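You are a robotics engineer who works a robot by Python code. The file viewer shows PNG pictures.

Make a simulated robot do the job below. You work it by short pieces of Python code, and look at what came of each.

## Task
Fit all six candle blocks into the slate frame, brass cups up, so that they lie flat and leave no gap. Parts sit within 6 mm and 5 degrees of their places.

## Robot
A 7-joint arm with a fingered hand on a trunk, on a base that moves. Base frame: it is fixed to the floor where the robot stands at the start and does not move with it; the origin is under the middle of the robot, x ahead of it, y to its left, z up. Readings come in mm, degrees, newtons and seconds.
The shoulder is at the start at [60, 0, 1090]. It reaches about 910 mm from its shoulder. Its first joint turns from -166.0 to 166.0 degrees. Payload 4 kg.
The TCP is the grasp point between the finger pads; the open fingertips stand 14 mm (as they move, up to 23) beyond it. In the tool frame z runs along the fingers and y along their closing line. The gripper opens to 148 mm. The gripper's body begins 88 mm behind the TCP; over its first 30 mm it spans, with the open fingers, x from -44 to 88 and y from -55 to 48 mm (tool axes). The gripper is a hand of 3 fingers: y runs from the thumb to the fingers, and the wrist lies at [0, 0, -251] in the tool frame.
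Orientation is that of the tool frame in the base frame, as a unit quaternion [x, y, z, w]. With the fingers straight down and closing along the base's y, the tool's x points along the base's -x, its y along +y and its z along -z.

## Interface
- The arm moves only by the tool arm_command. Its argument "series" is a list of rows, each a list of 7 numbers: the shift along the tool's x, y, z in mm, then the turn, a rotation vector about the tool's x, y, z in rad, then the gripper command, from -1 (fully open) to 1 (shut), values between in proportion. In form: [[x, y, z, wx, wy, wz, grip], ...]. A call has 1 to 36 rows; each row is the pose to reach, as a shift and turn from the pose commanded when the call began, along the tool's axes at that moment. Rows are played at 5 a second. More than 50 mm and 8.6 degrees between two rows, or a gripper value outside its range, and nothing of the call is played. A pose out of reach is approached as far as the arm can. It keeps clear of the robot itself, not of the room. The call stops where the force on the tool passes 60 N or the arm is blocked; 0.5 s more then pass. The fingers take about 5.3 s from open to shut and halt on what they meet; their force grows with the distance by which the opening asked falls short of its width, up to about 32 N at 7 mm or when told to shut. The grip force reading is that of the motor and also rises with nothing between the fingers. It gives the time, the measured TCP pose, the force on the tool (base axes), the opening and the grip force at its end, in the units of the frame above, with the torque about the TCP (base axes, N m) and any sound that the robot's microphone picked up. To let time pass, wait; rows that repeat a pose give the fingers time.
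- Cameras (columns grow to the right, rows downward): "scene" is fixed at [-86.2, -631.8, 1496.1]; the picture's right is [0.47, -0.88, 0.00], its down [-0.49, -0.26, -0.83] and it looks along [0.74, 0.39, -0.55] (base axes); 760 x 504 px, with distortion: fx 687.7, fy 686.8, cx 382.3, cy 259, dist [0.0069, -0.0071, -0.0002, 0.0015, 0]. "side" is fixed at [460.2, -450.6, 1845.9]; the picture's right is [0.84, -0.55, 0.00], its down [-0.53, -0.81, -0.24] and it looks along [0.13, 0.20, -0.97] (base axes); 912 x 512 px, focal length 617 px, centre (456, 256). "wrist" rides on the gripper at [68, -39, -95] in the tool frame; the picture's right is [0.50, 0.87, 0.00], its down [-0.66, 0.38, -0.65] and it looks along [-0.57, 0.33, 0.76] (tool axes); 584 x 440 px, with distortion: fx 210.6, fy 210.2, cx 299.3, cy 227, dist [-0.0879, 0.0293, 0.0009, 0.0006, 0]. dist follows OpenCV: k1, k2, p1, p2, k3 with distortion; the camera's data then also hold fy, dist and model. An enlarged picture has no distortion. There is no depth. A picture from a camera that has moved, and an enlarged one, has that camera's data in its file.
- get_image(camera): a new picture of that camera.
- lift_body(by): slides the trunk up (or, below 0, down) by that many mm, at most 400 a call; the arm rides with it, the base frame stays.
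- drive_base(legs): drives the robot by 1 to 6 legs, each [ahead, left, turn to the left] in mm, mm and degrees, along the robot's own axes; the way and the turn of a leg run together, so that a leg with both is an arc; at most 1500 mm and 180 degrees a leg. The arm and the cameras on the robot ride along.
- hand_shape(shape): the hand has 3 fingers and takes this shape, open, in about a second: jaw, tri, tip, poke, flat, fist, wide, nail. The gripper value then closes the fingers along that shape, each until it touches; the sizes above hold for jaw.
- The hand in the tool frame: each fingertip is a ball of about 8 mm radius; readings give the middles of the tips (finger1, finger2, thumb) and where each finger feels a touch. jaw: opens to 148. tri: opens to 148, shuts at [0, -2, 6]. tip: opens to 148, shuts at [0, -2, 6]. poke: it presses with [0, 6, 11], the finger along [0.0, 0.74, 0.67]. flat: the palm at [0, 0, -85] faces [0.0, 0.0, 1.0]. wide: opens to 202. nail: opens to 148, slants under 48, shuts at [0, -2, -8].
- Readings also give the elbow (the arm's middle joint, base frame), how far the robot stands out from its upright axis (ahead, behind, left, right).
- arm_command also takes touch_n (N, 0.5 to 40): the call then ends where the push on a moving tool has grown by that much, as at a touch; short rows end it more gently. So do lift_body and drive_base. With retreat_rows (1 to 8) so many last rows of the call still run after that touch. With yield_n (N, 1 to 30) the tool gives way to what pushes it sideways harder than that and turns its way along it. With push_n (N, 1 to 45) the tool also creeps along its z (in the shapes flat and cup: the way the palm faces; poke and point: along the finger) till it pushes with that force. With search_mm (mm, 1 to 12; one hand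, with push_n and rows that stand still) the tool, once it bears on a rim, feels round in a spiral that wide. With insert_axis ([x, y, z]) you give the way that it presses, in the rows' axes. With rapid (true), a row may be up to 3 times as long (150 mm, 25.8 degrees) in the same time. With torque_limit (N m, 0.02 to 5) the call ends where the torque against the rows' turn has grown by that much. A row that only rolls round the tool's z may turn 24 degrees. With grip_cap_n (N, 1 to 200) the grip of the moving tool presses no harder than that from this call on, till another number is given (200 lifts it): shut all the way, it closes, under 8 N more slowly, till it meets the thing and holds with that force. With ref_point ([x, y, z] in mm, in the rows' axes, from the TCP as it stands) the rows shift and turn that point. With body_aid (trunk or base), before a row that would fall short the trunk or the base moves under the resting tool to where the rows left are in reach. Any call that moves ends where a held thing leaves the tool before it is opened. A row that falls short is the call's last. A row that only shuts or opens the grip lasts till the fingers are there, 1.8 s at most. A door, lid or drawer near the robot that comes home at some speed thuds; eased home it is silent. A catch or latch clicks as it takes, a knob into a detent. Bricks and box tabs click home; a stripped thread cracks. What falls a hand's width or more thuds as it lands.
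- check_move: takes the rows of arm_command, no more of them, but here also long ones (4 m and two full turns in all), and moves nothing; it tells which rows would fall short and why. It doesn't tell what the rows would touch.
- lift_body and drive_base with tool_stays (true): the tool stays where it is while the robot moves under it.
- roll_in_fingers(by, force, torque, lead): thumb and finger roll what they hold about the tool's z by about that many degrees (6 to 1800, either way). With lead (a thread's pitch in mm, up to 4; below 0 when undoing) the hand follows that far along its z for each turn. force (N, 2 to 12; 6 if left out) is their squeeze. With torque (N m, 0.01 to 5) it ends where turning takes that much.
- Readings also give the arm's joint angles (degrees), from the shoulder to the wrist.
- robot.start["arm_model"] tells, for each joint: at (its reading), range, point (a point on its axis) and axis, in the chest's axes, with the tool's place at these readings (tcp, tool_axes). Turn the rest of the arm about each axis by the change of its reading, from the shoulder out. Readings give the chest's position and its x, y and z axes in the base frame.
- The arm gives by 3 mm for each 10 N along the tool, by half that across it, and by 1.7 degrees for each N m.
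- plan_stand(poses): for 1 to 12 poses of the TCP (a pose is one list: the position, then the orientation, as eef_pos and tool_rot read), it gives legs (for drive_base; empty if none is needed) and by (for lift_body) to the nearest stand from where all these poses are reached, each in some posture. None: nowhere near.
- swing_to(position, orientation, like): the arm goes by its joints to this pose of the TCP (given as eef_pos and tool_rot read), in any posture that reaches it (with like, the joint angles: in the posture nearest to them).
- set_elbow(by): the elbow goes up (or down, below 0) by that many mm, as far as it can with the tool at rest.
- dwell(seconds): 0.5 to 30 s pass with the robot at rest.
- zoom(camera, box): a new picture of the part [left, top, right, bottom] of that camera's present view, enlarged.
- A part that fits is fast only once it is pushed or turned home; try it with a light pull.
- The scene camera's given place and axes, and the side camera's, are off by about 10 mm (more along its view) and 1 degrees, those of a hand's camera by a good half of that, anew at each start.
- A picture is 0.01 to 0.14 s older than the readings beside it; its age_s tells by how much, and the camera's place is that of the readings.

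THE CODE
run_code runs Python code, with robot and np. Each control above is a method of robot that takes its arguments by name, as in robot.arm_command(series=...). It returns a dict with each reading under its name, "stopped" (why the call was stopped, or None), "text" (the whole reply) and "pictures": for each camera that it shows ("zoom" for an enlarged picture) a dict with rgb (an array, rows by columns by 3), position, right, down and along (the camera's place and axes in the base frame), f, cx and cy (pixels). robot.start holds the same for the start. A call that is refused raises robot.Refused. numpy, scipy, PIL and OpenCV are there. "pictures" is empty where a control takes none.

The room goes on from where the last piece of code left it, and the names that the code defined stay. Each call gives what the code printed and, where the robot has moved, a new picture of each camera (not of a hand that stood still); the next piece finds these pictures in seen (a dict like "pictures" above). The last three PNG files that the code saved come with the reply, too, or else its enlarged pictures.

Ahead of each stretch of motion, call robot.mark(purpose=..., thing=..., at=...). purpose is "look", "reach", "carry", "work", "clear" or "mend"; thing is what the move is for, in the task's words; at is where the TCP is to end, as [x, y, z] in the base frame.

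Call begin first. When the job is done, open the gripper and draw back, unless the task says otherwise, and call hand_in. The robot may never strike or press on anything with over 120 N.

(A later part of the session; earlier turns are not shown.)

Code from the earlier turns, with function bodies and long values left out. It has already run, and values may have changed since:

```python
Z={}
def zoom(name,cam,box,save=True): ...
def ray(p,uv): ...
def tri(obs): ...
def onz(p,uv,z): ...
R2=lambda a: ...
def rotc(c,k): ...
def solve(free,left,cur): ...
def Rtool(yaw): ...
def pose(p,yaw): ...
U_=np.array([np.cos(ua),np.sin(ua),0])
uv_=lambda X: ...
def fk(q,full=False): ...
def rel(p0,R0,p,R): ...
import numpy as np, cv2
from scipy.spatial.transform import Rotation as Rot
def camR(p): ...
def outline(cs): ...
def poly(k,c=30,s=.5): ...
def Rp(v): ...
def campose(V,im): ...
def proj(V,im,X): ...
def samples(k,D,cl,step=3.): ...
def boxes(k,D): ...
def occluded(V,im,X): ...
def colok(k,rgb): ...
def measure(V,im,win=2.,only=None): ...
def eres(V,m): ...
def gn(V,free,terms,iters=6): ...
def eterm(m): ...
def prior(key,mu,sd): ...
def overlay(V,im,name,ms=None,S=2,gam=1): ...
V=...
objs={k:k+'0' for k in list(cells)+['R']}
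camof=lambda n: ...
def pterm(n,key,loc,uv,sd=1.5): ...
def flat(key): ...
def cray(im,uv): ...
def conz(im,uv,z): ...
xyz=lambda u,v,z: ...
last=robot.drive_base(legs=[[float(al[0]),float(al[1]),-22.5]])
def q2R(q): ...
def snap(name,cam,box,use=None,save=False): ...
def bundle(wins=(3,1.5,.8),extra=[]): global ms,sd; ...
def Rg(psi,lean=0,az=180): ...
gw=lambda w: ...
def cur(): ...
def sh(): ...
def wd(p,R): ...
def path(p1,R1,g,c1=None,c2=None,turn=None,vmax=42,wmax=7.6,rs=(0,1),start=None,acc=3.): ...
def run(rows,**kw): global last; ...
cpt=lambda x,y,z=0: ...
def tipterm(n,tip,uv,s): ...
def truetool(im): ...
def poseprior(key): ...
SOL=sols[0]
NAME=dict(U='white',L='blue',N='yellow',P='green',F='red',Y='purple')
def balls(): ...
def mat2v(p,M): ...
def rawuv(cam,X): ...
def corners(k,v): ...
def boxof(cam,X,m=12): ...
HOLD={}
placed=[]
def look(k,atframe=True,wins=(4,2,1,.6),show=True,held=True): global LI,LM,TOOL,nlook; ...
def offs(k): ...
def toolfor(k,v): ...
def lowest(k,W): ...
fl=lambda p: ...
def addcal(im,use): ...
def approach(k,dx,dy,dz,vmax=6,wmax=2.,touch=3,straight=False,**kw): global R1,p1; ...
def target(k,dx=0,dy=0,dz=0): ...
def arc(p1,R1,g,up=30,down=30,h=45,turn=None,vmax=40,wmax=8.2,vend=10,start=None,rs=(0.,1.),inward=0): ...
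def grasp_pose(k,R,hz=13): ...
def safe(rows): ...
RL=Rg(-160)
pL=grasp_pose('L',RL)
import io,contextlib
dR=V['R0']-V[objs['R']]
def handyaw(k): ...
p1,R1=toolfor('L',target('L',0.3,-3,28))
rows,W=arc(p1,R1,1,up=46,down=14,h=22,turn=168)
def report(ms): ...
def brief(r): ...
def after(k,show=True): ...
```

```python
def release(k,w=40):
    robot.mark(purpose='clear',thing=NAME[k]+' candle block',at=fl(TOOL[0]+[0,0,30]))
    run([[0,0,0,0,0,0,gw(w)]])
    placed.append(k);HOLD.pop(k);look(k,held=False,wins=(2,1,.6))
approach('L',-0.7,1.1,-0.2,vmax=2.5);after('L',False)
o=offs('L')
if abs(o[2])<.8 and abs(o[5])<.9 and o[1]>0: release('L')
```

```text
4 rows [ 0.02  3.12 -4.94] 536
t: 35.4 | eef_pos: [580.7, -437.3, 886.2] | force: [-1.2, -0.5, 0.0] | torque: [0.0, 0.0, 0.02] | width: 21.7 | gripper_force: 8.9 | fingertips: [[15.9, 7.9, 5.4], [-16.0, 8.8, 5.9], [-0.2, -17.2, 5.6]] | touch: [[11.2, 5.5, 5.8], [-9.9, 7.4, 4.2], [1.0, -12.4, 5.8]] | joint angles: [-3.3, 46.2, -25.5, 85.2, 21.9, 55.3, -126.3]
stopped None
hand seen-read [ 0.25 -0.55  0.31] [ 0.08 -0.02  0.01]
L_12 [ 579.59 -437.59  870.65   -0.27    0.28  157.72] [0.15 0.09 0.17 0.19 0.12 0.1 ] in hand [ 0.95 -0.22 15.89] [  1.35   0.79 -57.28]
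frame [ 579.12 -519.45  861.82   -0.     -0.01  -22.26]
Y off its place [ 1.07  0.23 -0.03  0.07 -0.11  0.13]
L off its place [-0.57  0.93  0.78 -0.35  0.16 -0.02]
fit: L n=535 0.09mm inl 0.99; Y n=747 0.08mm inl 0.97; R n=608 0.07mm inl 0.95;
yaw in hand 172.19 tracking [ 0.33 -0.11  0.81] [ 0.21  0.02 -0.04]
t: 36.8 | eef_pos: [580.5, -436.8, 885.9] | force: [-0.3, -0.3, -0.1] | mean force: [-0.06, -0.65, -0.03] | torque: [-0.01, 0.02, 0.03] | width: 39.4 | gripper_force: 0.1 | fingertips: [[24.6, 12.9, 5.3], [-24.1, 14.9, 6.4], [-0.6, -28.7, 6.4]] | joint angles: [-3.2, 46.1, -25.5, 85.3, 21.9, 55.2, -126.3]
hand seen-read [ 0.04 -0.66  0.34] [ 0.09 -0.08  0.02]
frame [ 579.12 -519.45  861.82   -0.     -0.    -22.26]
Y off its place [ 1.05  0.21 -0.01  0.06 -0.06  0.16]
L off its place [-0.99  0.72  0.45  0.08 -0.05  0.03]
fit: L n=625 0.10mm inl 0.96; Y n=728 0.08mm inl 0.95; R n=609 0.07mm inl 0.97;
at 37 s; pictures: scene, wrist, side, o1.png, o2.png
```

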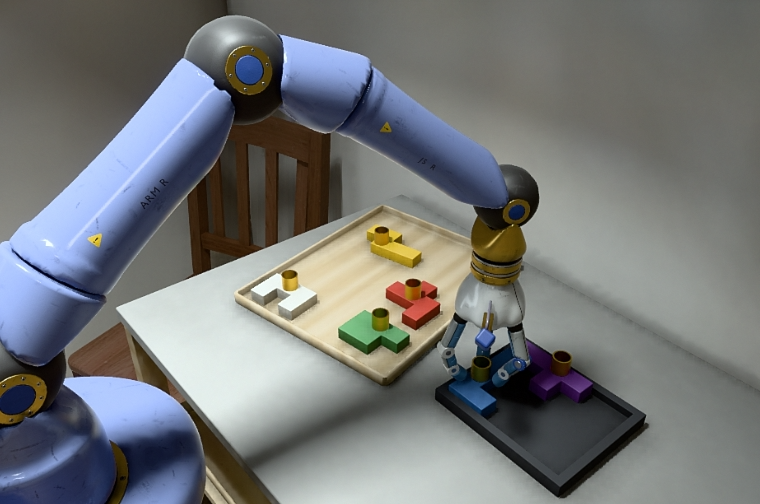

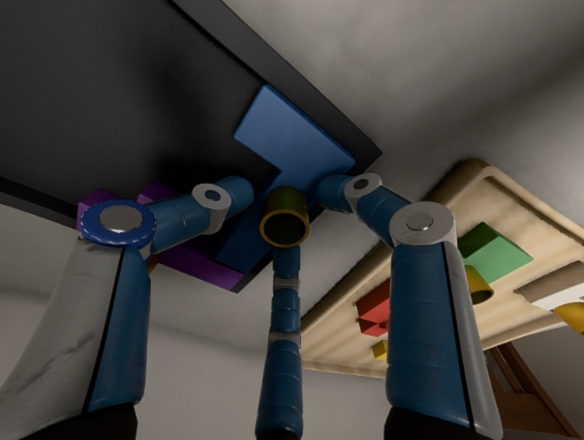

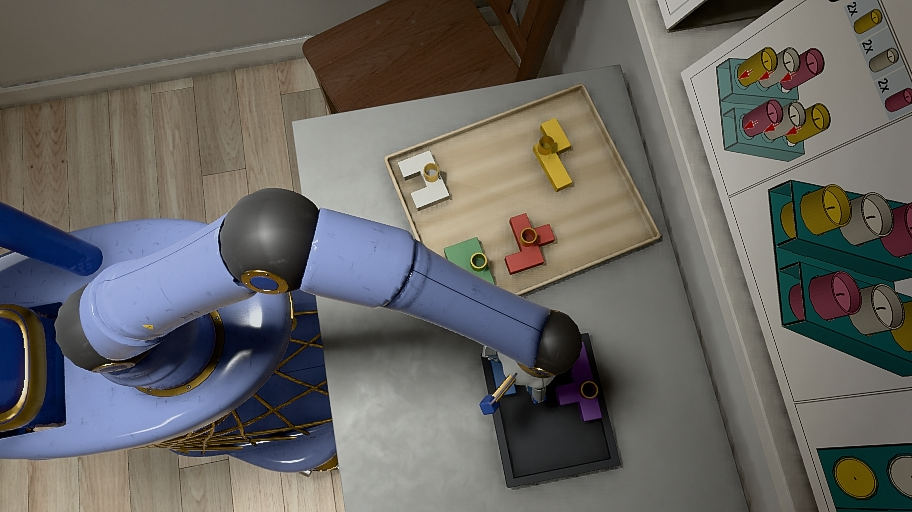

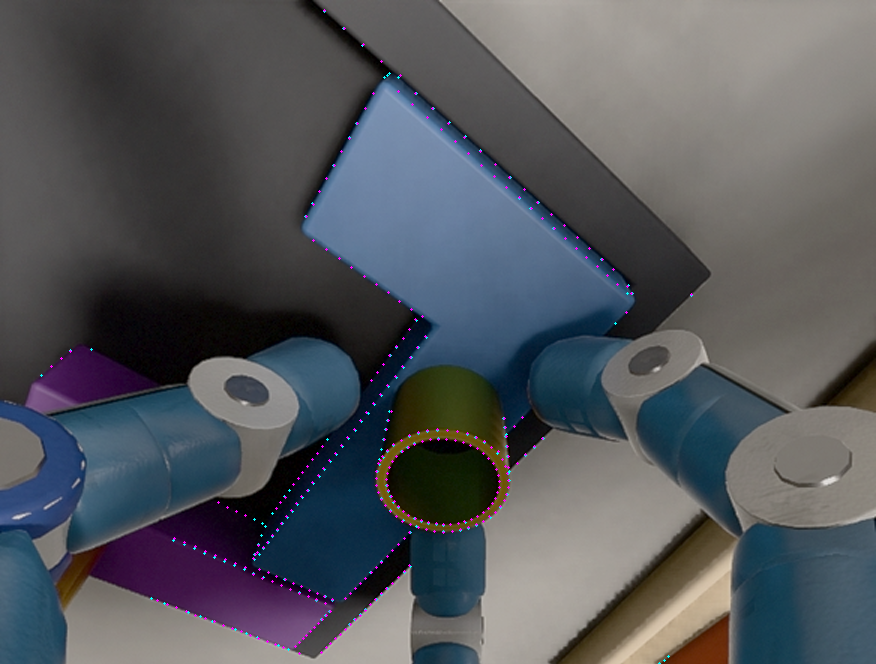

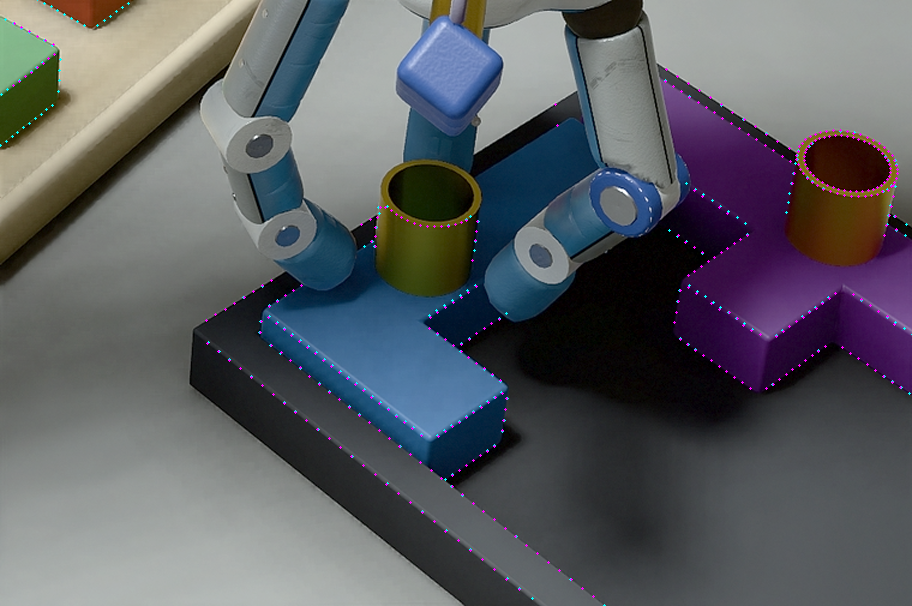

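```python
def grasp_pose(k,R,hz=13): return V[objs[k]][:3]+[0,0,hz]-R.apply([.3,.3,5.5])
def reach(k,R,turn=None,hz=13,w=42):
    p=grasp_pose(k,R,hz);rows,W=arc(p,R,gw(w),up=28,down=34,h=30,turn=turn)
    robot.mark(purpose='reach',thing=NAME[k]+' candle block',at=fl(p))
    run(safe(rows));look(k,False,held=False,wins=(2,1,.6),show=False);e=TOOL[0]-p;print('tracking',e,np.degrees((TOOL[1]*R.inv()).as_rotvec()));return e
def grab(k,cap=9):
    run([[0,0,0,0,0,0,1.]],grip_cap_n=cap);look(k,False,show=False);print('yaw in hand',handyaw(k))
    assert len(last['touch'])==3 and 18<last['width']<27
def carry(k,turn,dx=0,dy=0,dz=27,inward=0):
    global p1,R1
    p1,R1=toolfor(k,target(k,dx,dy,dz));rows,W=arc(p1,R1,1,up=52,down=56-dz,h=14,turn=turn,inward=inward);print(lowest(k,W))
    robot.mark(purpose='carry',thing=NAME[k]+' candle block',at=fl(toolfor(k,target(k))[0]))
    run(safe(rows));after(k)
e=reach('U',Rg(-18))
if np.linalg.norm(e)<3: grab('U');carry('U',-192,-1,.2)
```

```text
16 rows; turn -26 max wrist distance 539
t: 40.3 | eef_pos: [630.1, -98.2, 882.5] | force: [-0.1, -0.7, -0.1] | torque: [0.0, 0.0, 0.02] | width: 42.0 | gripper_force: 0.0 | fingertips: [[26.1, 14.0, 6.0], [-24.8, 15.5, 6.4], [-0.4, -29.3, 5.4]] | joint angles: [-47.0, 39.3, -28.1, 100.0, 24.0, 47.0, -64.4]
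hand seen-read [-0.01  0.47  1.11] [-0.13 -0.01 -0.02]
fit: U n=530 0.11mm inl 0.84;
tracking [-1.67 -0.02 -1.7 ] [-0.12  0.35  0.24]
t: 41.8 | eef_pos: [630.1, -98.1, 882.6] | force: [-0.2, 0.2, -0.6] | mean force: [0.15, -0.08, 0.19] | torque: [0.03, -0.03, -0.02] | width: 20.1 | gripper_force: 9.5 | fingertips: [[14.6, 8.7, 6.0], [-17.6, 10.4, 5.0], [-0.5, -17.2, 6.3]] | touch: [[10.6, 4.8, 6.1], [-11.8, 7.2, 5.6], [0.9, -10.6, 6.0]] | joint angles: [-47.0, 39.3, -28.0, 100.0, 24.0, 47.0, -64.5]
hand seen-read [-0.    0.34  1.16] [-0.03  0.03  0.04]
U_15 [630.58 -97.39 867.33   0.4   -0.41 -10.  ] [0.18 0.14 0.17 0.16 0.22 0.17] in hand [-0.18  0.66 16.42] [  0.23  -0.79 -57.29]
fit: U n=484 0.12mm inl 0.89;
yaw in hand 30.194158246033737
30 rows; turn -192 max wrist distance 580
[858, 875, 902, 907, 909, 911, 912, 913, 914, 914, 915, 915, 916, 916, 916, 916, 916, 916, 916, 916, 916, 915, 915, 914, 913, 911, 908, 894, 885, 878]
would fall short: row 26, 27, 28, 29, 30 (row 26: joint 7 at its end (1 is at the shoulder); short by 3.0 mm and 53.0 degrees; another posture of the arm reaches the last pose; with body_aid the robot looks for a place from which the rows are in reach)
fingertips at the last pose, as now bent (base frame): [[585.0, -522.0, 907.0], [565.0, -497.0, 908.0], [596.0, -494.0, 908.0]]
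Traceback (most recent call last):
  File "code29", line 16, in <module>
    if np.linalg.norm(e)<3: grab('U');carry('U',-192,-1,.2)
                                      ~~~~~^^^^^^^^^^^^^^^^
  File "code29", line 14, in carry
    run(safe(rows));after(k)
        ~~~~^^^^^^
  File "code25", line 25, in safe
    if not t.startswith('every'): print(t);raise SystemExit('not in reach')
                                           ^^^^^^^^^^^^^^^^^^^^^^^^^^^^^^^^
SystemExit: not in reach
at 42 s; pictures: scene, wrist, side, 136_zoom.png, 137_zoom.png, 138_zoom.png
```

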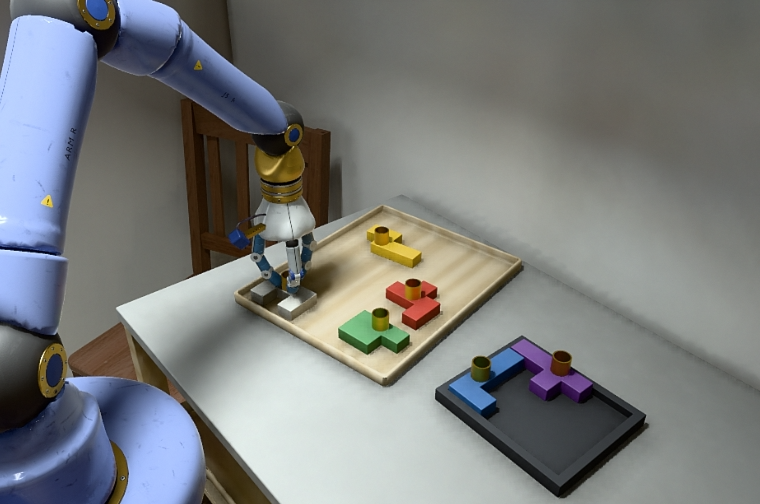

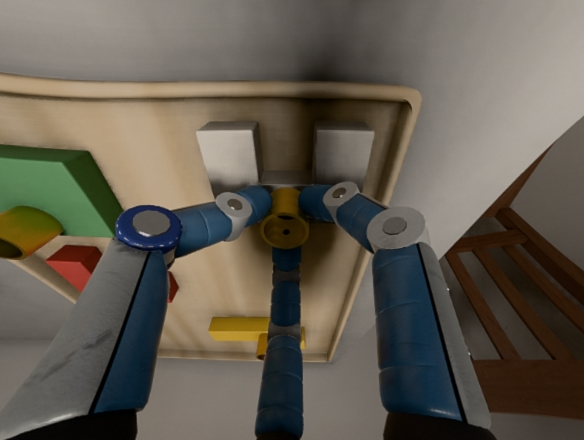

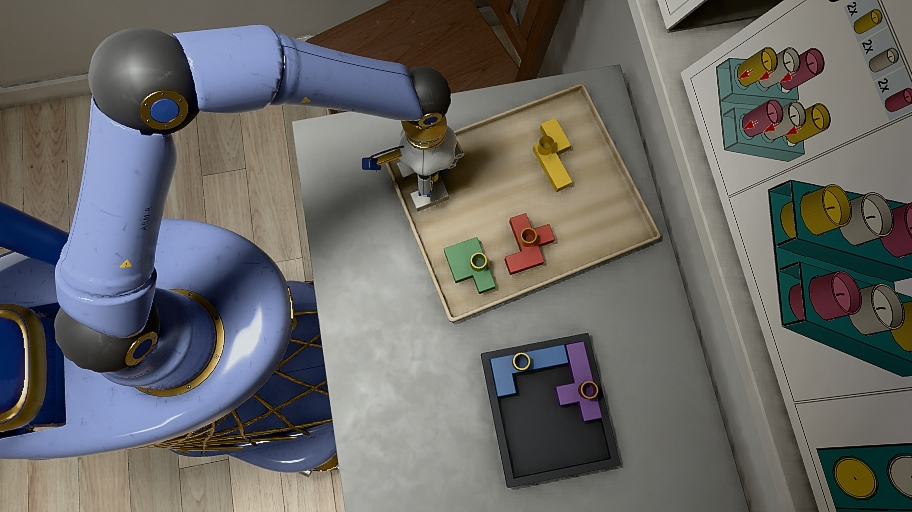

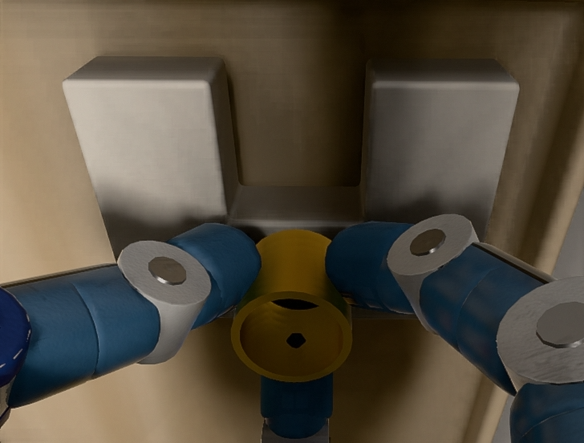

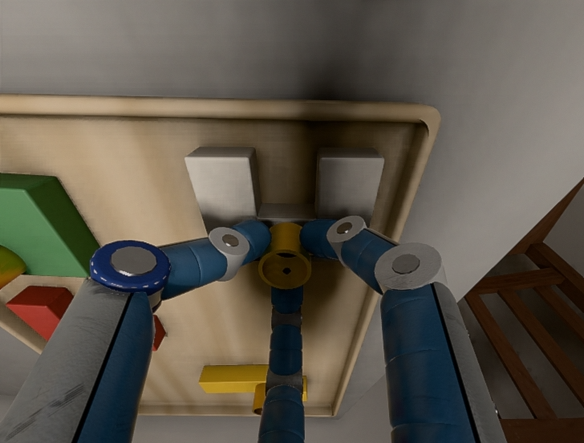

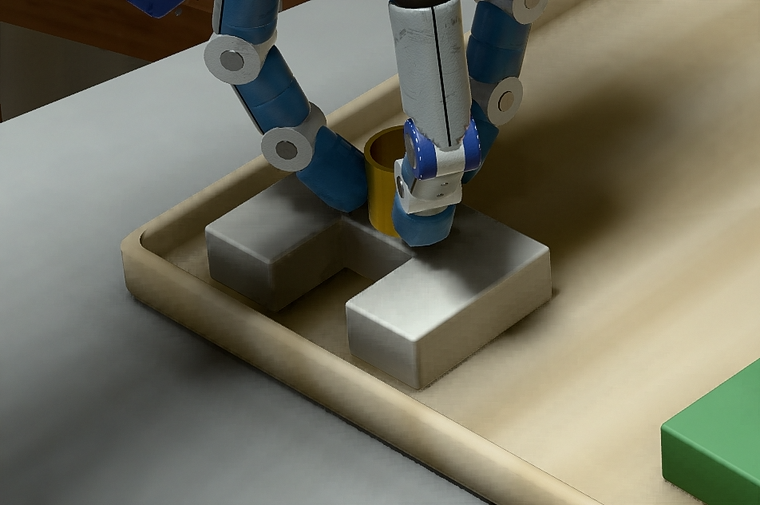

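```python
def unwrap(rows):
    out=[];prev=np.zeros(3)
    for r in rows:
        w=np.array(r[3:6]);n=np.linalg.norm(w)
        if n>1e-6:
            w2=w*(n-2*np.pi)/n
            if np.linalg.norm(w2-prev)<np.linalg.norm(w-prev): w=w2
        prev=w;out.append(r[:3]+fl(w)+r[6:])
    return out
p1,R1=toolfor('U',target('U',-1,.2,27));rows,W=arc(p1,R1,1,up=52,down=29,h=14,turn=-192)
print([round(np.degrees(r[5])) for r in rows])
try: print(robot.check_move(series=unwrap(rows))['text'])
except Exception as e: print(e)
print(robot.check_move(series=rows[:25])['text'])
```

```text
30 rows; turn -192 max wrist distance 580
[0, 0, 1, 9, 17, 25, 33, 41, 49, 57, 65, 73, 80, 88, 96, 104, 112, 120, 128, 136, 144, 152, 160, 168, 176, -176, -168, -168, -168, -168]
every row is in reach
fingertips at the last pose, as now bent (base frame): [[585.0, -522.0, 907.0], [565.0, -497.0, 908.0], [596.0, -494.0, 908.0]]
every row is in reach
fingertips at the last pose, as now bent (base frame): [[593.0, -487.0, 942.0], [567.0, -469.0, 943.0], [597.0, -457.0, 943.0]]
at 42 s; pictures: scene, wrist, side
```

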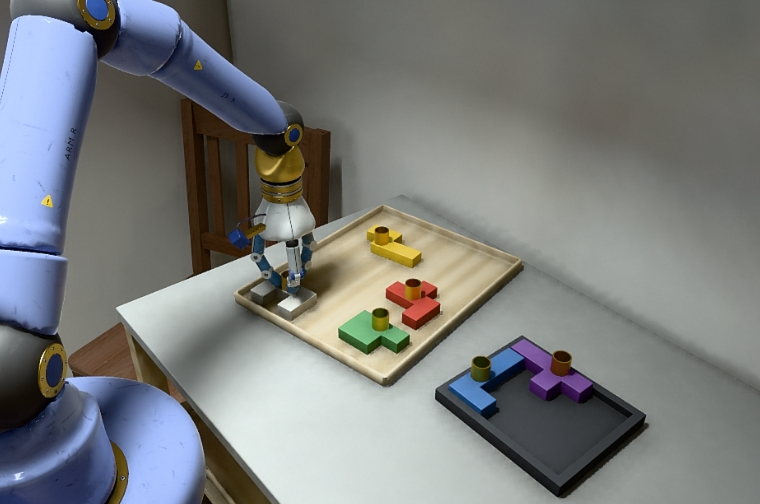

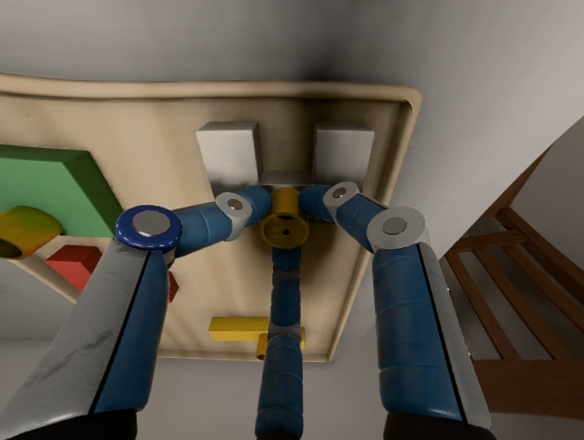

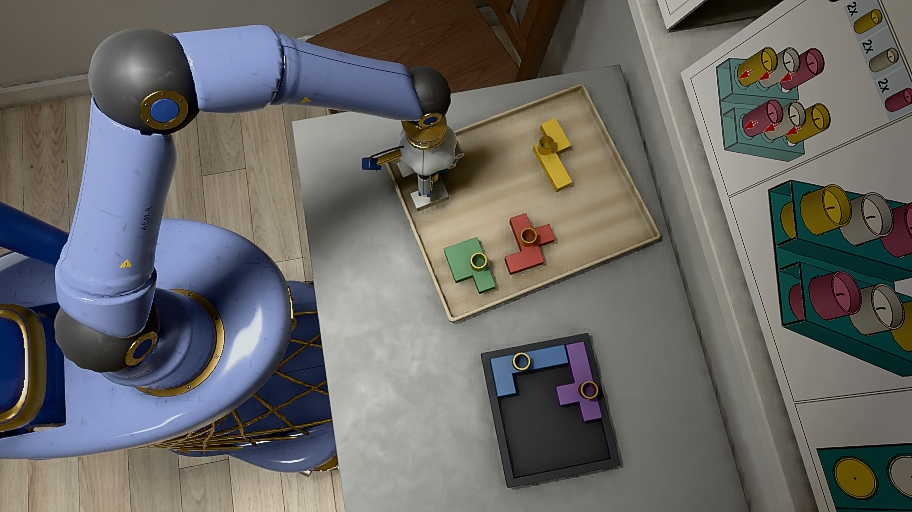

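```python
robot.mark(purpose='carry',thing='white candle block',at=fl(toolfor('U',target('U'))[0]))
run(unwrap(rows));after('U')
```

```text
t: 48.2 | eef_pos: [582.7, -504.9, 911.8] | force: [-0.3, 0.0, -1.1] | torque: [0.02, -0.02, 0.04] | width: 20.1 | gripper_force: 9.5 | fingertips: [[14.6, 8.7, 6.0], [-17.6, 10.4, 5.0], [-0.5, -17.2, 6.3]] | touch: [[11.2, 5.3, 5.8], [-11.9, 7.1, 6.3], [0.7, -11.0, 5.7]] | joint angles: [-12.9, 63.2, -63.3, 73.9, 56.9, 74.7, 70.3]
hand seen-read [-0.33  0.94  1.52] [-0.01 -0.09  0.04]
U_16 [ 581.89 -504.15  896.94    0.5    -0.29  157.07] [0.09 0.06 0.09 0.12 0.15 0.11] in hand [-0.28  0.79 16.38] [  0.7   -0.51 -57.29]
frame [ 579.09 -519.42  861.82   -0.     -0.01  -22.22]
Y off its place [ 1.08  0.11  0.11  0.08 -0.06  0.23]
L off its place [-0.6   0.87  0.2   0.11 -0.02 -0.01]
U off its place [-3.17  0.2  27.06  0.57 -0.08 -0.71]
fit: U n=689 0.08mm inl 0.94; L n=514 0.08mm inl 0.96; Y n=449 0.09mm inl 0.99; R n=749 0.06mm inl 0.95;
yaw in hand 29.84 tracking [-1.99  0.86  0.03] [-0.05 -0.35 -0.32]
at 48 s; pictures: scene, wrist, side, o1.png, o2.png
```

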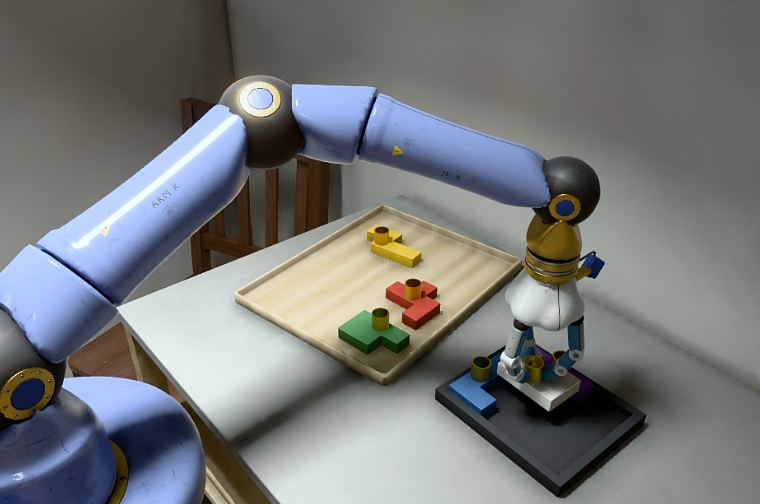

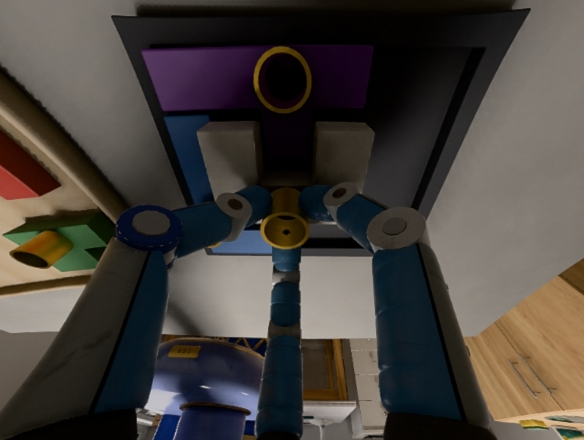

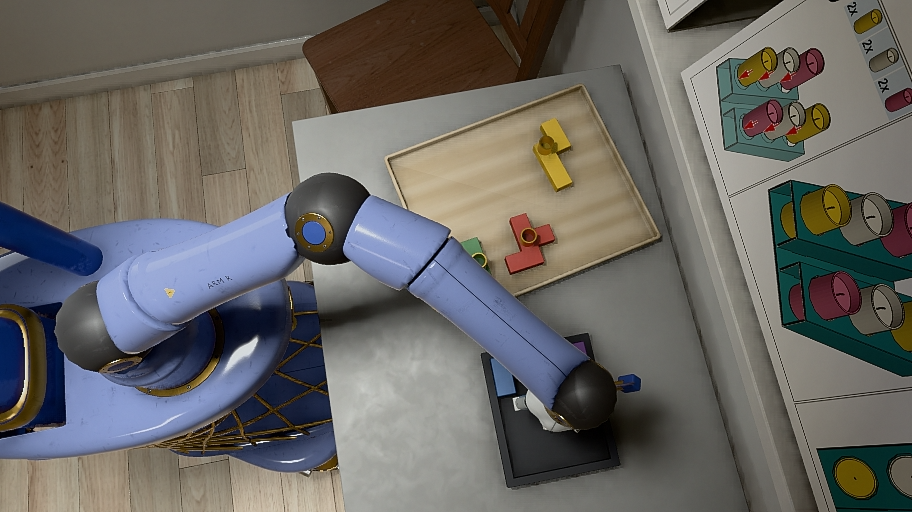

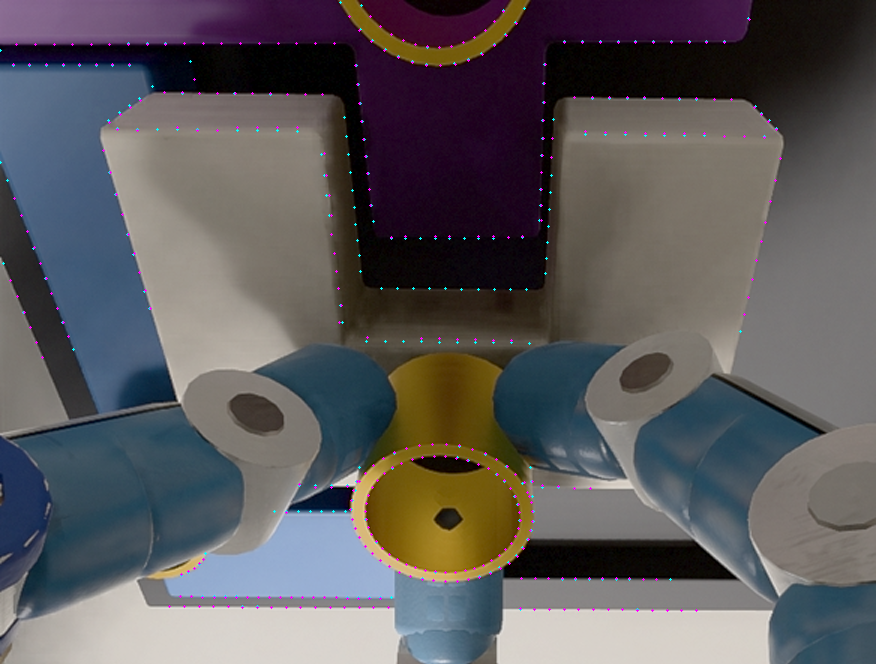

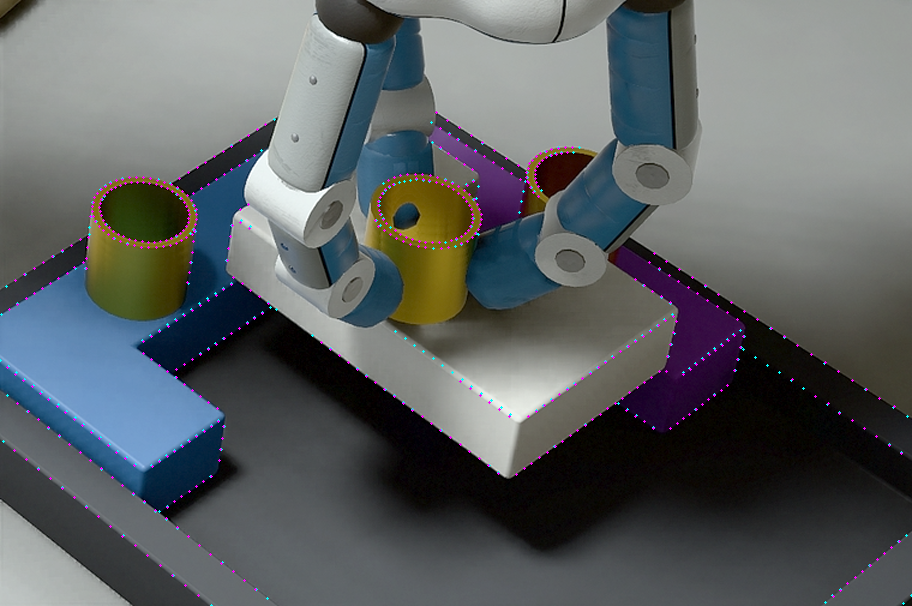

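```python
r=approach('U',-1,0.1,5);after('U',False);o=offs('U')
if r['stopped'] is None and o[2]<7 and max(abs(o[3:5]))<1.5:
    approach('U',1.5,0.5,-0.3,vmax=2.5);after('U',False);o=offs('U')
    if abs(o[2])<.9 and abs(o[5])<.8 and o[0]>.6: release('U')
```

```text
5 rows [  2.05  -0.76 -22.07] 571
t: 49.8 | eef_pos: [586.1, -505.8, 890.7] | force: [-0.8, -0.6, 0.2] | torque: [-0.01, 0.01, 0.0] | width: 20.4 | gripper_force: 9.0 | fingertips: [[14.6, 8.7, 6.0], [-15.7, 11.7, 6.3], [0.1, -15.9, 4.7]] | touch: [[11.0, 5.1, 5.5], [-10.6, 8.2, 6.1], [0.6, -11.4, 4.6]] | joint angles: [-13.0, 65.7, -63.1, 73.8, 58.6, 73.2, 69.1]
stopped None
hand seen-read [-1.74  0.3   1.32] [-0.02 -0.05  0.01]
U_17 [ 583.74 -506.24  875.61    0.62   -0.53  160.08] [0.09 0.06 0.09 0.12 0.16 0.13] in hand [ 0.02  1.07 16.41] [  0.78   0.37 -57.29]
frame [ 579.07 -519.41  861.82    0.     -0.01  -22.22]
Y off its place [ 1.16  0.07  0.12  0.08 -0.1   0.23]
L off its place [-0.47  0.91  0.09  0.16 -0.07  0.02]
U off its place [-0.65 -1.04  5.73  0.77 -0.26  2.3 ]
fit: U n=610 0.08mm inl 0.94; L n=554 0.09mm inl 0.95; Y n=468 0.09mm inl 0.98; R n=701 0.06mm inl 0.96;
yaw in hand 32.02 tracking [-0.07 -0.78  0.76] [0.02 0.11 0.13]
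5 rows [ 2.76  0.75 -6.05] 572
t: 51.1 | eef_pos: [587.6, -504.3, 885.3] | force: [0.2, -0.7, 1.7] | torque: [0.01, -0.01, -0.01] | width: 20.1 | gripper_force: 8.9 | fingertips: [[14.6, 8.7, 6.0], [-16.2, 10.1, 6.5], [0.1, -15.9, 4.7]] | touch: [[10.7, 6.2, 6.6], [-12.3, 8.0, 5.6], [1.3, -11.3, 5.2]] | joint angles: [-13.7, 66.6, -63.3, 73.7, 58.7, 72.4, 71.9]
stopped None
hand seen-read [-0.29  0.01  0.91] [-0.01  0.14  0.13]
U_18 [ 586.56 -505.11  869.96   -0.03   -0.18  157.21] [0.09 0.06 0.09 0.12 0.15 0.13] in hand [-0.07  0.96 16.26] [  0.87   0.6  -57.29]
frame [ 579.06 -519.42  861.82   -0.     -0.01  -22.23]
Y off its place [ 1.1   0.1   0.16  0.08 -0.07  0.16]
L off its place [-0.55  0.88  0.13  0.12 -0.03 -0.03]
U off its place [ 1.53  1.09  0.09  0.04 -0.18 -0.56]
fit: U n=615 0.09mm inl 0.95; L n=540 0.11mm inl 0.90; Y n=485 0.08mm inl 0.96; R n=706 0.07mm inl 0.96;
yaw in hand 31.23 tracking [0.19 0.46 0.24] [-0.24 -0.05  0.21]
t: 52.4 | eef_pos: [587.4, -504.2, 884.9] | force: [0.0, 0.6, 0.5] | mean force: [0.13, -0.31, 0.52] | torque: [-0.01, 0.0, 0.01] | width: 40.3 | gripper_force: 0.0 | fingertips: [[24.1, 13.5, 5.8], [-23.9, 14.2, 5.4], [0.4, -28.8, 6.6]] | joint angles: [-13.7, 66.6, -63.3, 73.8, 58.7, 72.4, 71.9]
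hand seen-read [-0.28  0.1   0.94] [0.02 0.15 0.11]
frame [ 579.05 -519.41  861.83    0.     -0.01  -22.23]
Y off its place [ 1.07  0.11  0.18  0.07 -0.07  0.12]
L off its place [-0.54  0.88  0.13  0.12 -0.01 -0.01]
U off its place [ 1.47  1.07  0.15  0.06  0.03 -0.54]
fit: U n=648 0.09mm inl 0.95; L n=609 0.11mm inl 0.91; Y n=506 0.08mm inl 0.96; R n=688 0.06mm inl 0.96;
at 52 s; pictures: scene, wrist, side, o1.png, o2.png
```

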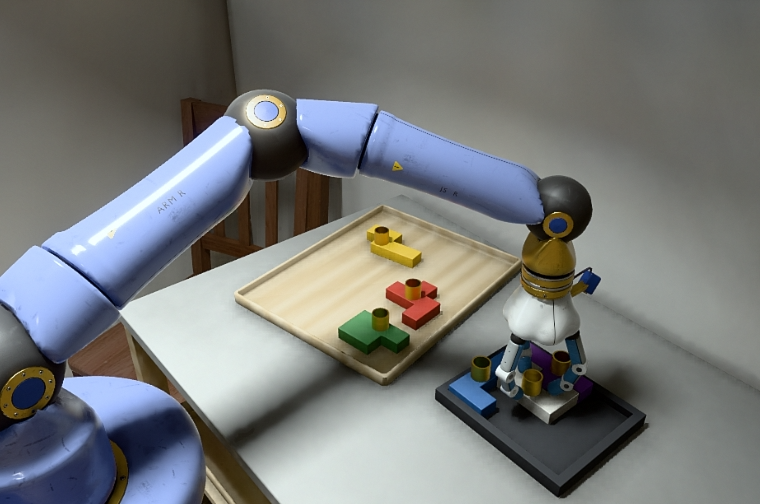

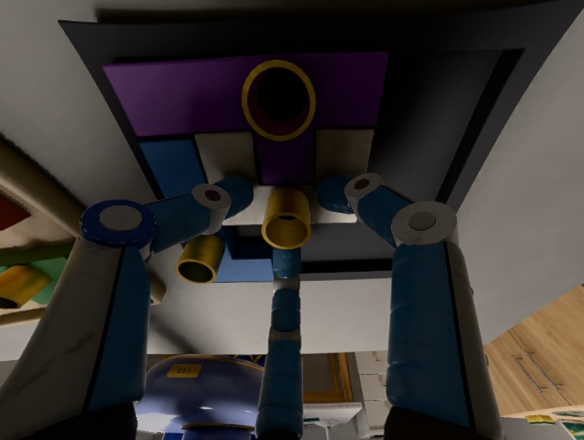

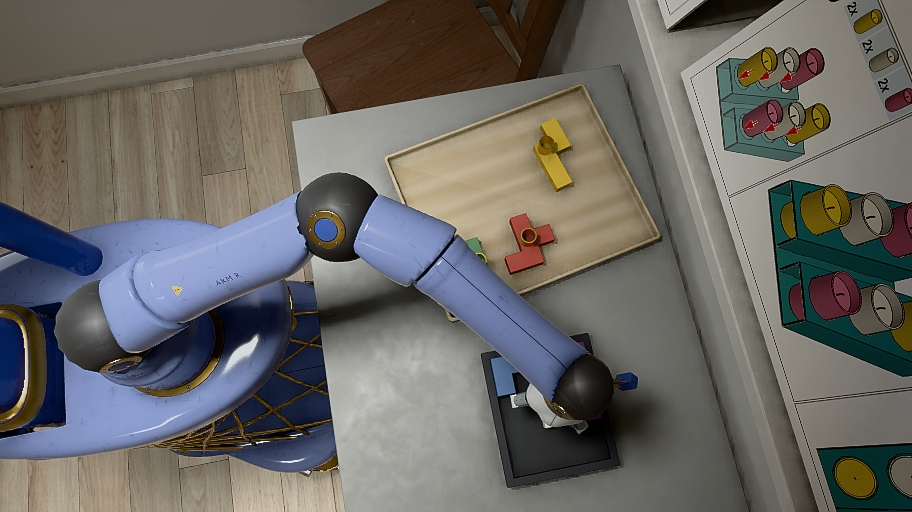

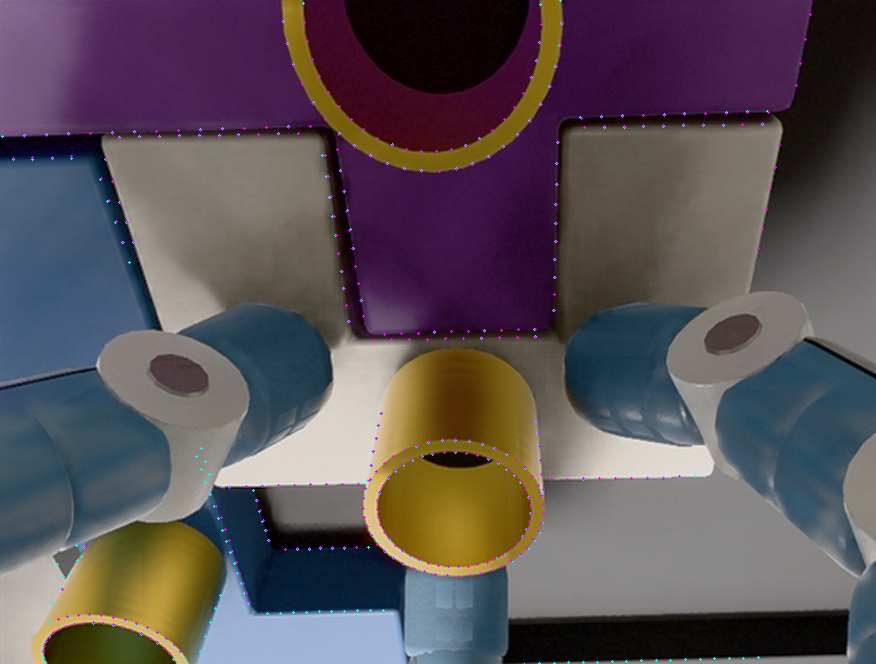

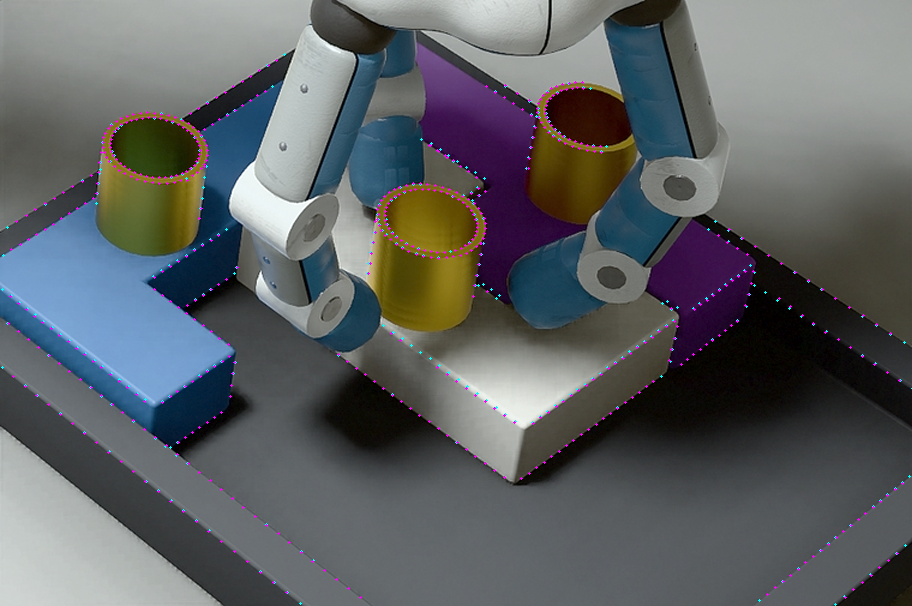

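```python
e=reach('N',Rg(-166,3.5,200),hz=13.5)
if np.linalg.norm(e)<3.2: grab('N');carry('N',-15,0.6,-2,inward=10)
```

```text
17 rows; turn 46 max wrist distance 656
t: 56.1 | eef_pos: [821.6, -161.5, 886.0] | force: [-0.7, -0.5, 0.3] | torque: [0.01, 0.02, 0.0] | width: 42.0 | gripper_force: 0.0 | fingertips: [[25.1, 14.1, 6.1], [-25.3, 13.6, 5.7], [0.0, -29.0, 6.1]] | joint angles: [-32.2, 77.2, -55.6, 31.1, 54.6, 81.2, 83.1]
hand seen-read [-0.97 -0.3  -0.04] [ 0.03 -0.08 -0.13]
fit: N n=514 0.08mm inl 0.94;
tracking [ 0.37 -0.71  0.21] [-0.18  0.11 -0.24]
t: 57.8 | eef_pos: [821.6, -161.5, 886.4] | force: [-0.1, 0.6, -0.1] | mean force: [0.04, -0.09, 0.0] | torque: [0.06, 0.01, 0.02] | width: 21.1 | gripper_force: 6.2 | fingertips: [[16.6, 9.2, 5.1], [-15.3, 8.8, 5.8], [-0.4, -18.2, 5.8]] | touch: [[11.0, 6.7, 5.2], [-9.2, 7.3, 6.0], [-0.8, -13.0, 5.4]] | joint angles: [-32.2, 77.2, -55.6, 31.2, 54.6, 81.1, 83.0]
hand seen-read [-0.77 -0.32 -0.03] [ 0.04 -0.12 -0.13]
N_21 [ 822.11 -162.54  866.91    0.04   -0.97   -5.96] [0.23 0.15 0.16 0.14 0.22 0.12] in hand [ 0.21  0.58 19.51] [  2.48  -0.01 -57.25]
fit: N n=458 0.07mm inl 0.95; R n=22 0.31mm inl 0.68;
yaw in hand -177.23218714377356
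18 rows; turn -16 max wrist distance 653
[858, 875, 901, 909, 912, 914, 915, 916, 916, 916, 916, 915, 914, 911, 908, 894, 885, 878]
t: 61.9 | eef_pos: [528.9, -484.7, 914.2] | force: [-0.6, 0.2, 0.4] | torque: [-0.01, 0.0, 0.01] | width: 20.0 | gripper_force: 8.9 | fingertips: [[15.3, 9.9, 6.0], [-15.1, 9.9, 6.3], [0.2, -15.8, 5.3]] | touch: [[10.6, 7.7, 4.9], [-9.9, 8.1, 5.9], [-0.5, -10.5, 4.7]] | joint angles: [-17.6, 55.4, -62.9, 91.2, 54.6, 66.1, 34.3]
hand seen-read [-0.49 -0.67  0.28] [-0.04  0.06  0.01]
N_22 [ 528.97 -486.97  894.97    1.2    -0.24  -21.66] [0.09 0.06 0.12 0.15 0.19 0.09] in hand [ 0.46  1.29 19.53] [  2.42   1.   -57.24]
frame [ 579.14 -519.43  861.82   -0.     -0.    -22.23]
Y off its place [ 0.89  0.14  0.1   0.   -0.01  0.22]
L off its place [-0.58  0.92  0.16  0.06 -0.03 -0.08]
U off its place [ 1.37  1.14  0.19  0.08  0.02 -0.57]
N off its place [ 1.28 -3.93 25.1   1.2   0.23  0.56]
fit: N n=632 0.11mm inl 0.97; U n=424 0.07mm inl 0.97; L n=455 0.12mm inl 0.97; R n=783 0.06mm inl 0.95; Y n=441 0.08mm inl 0.91;
yaw in hand -176.85 tracking [ 0.14 -1.43 -1.88] [0.31 0.24 0.18]
at 62 s; pictures: scene, wrist, side, o1.png, o2.png
```

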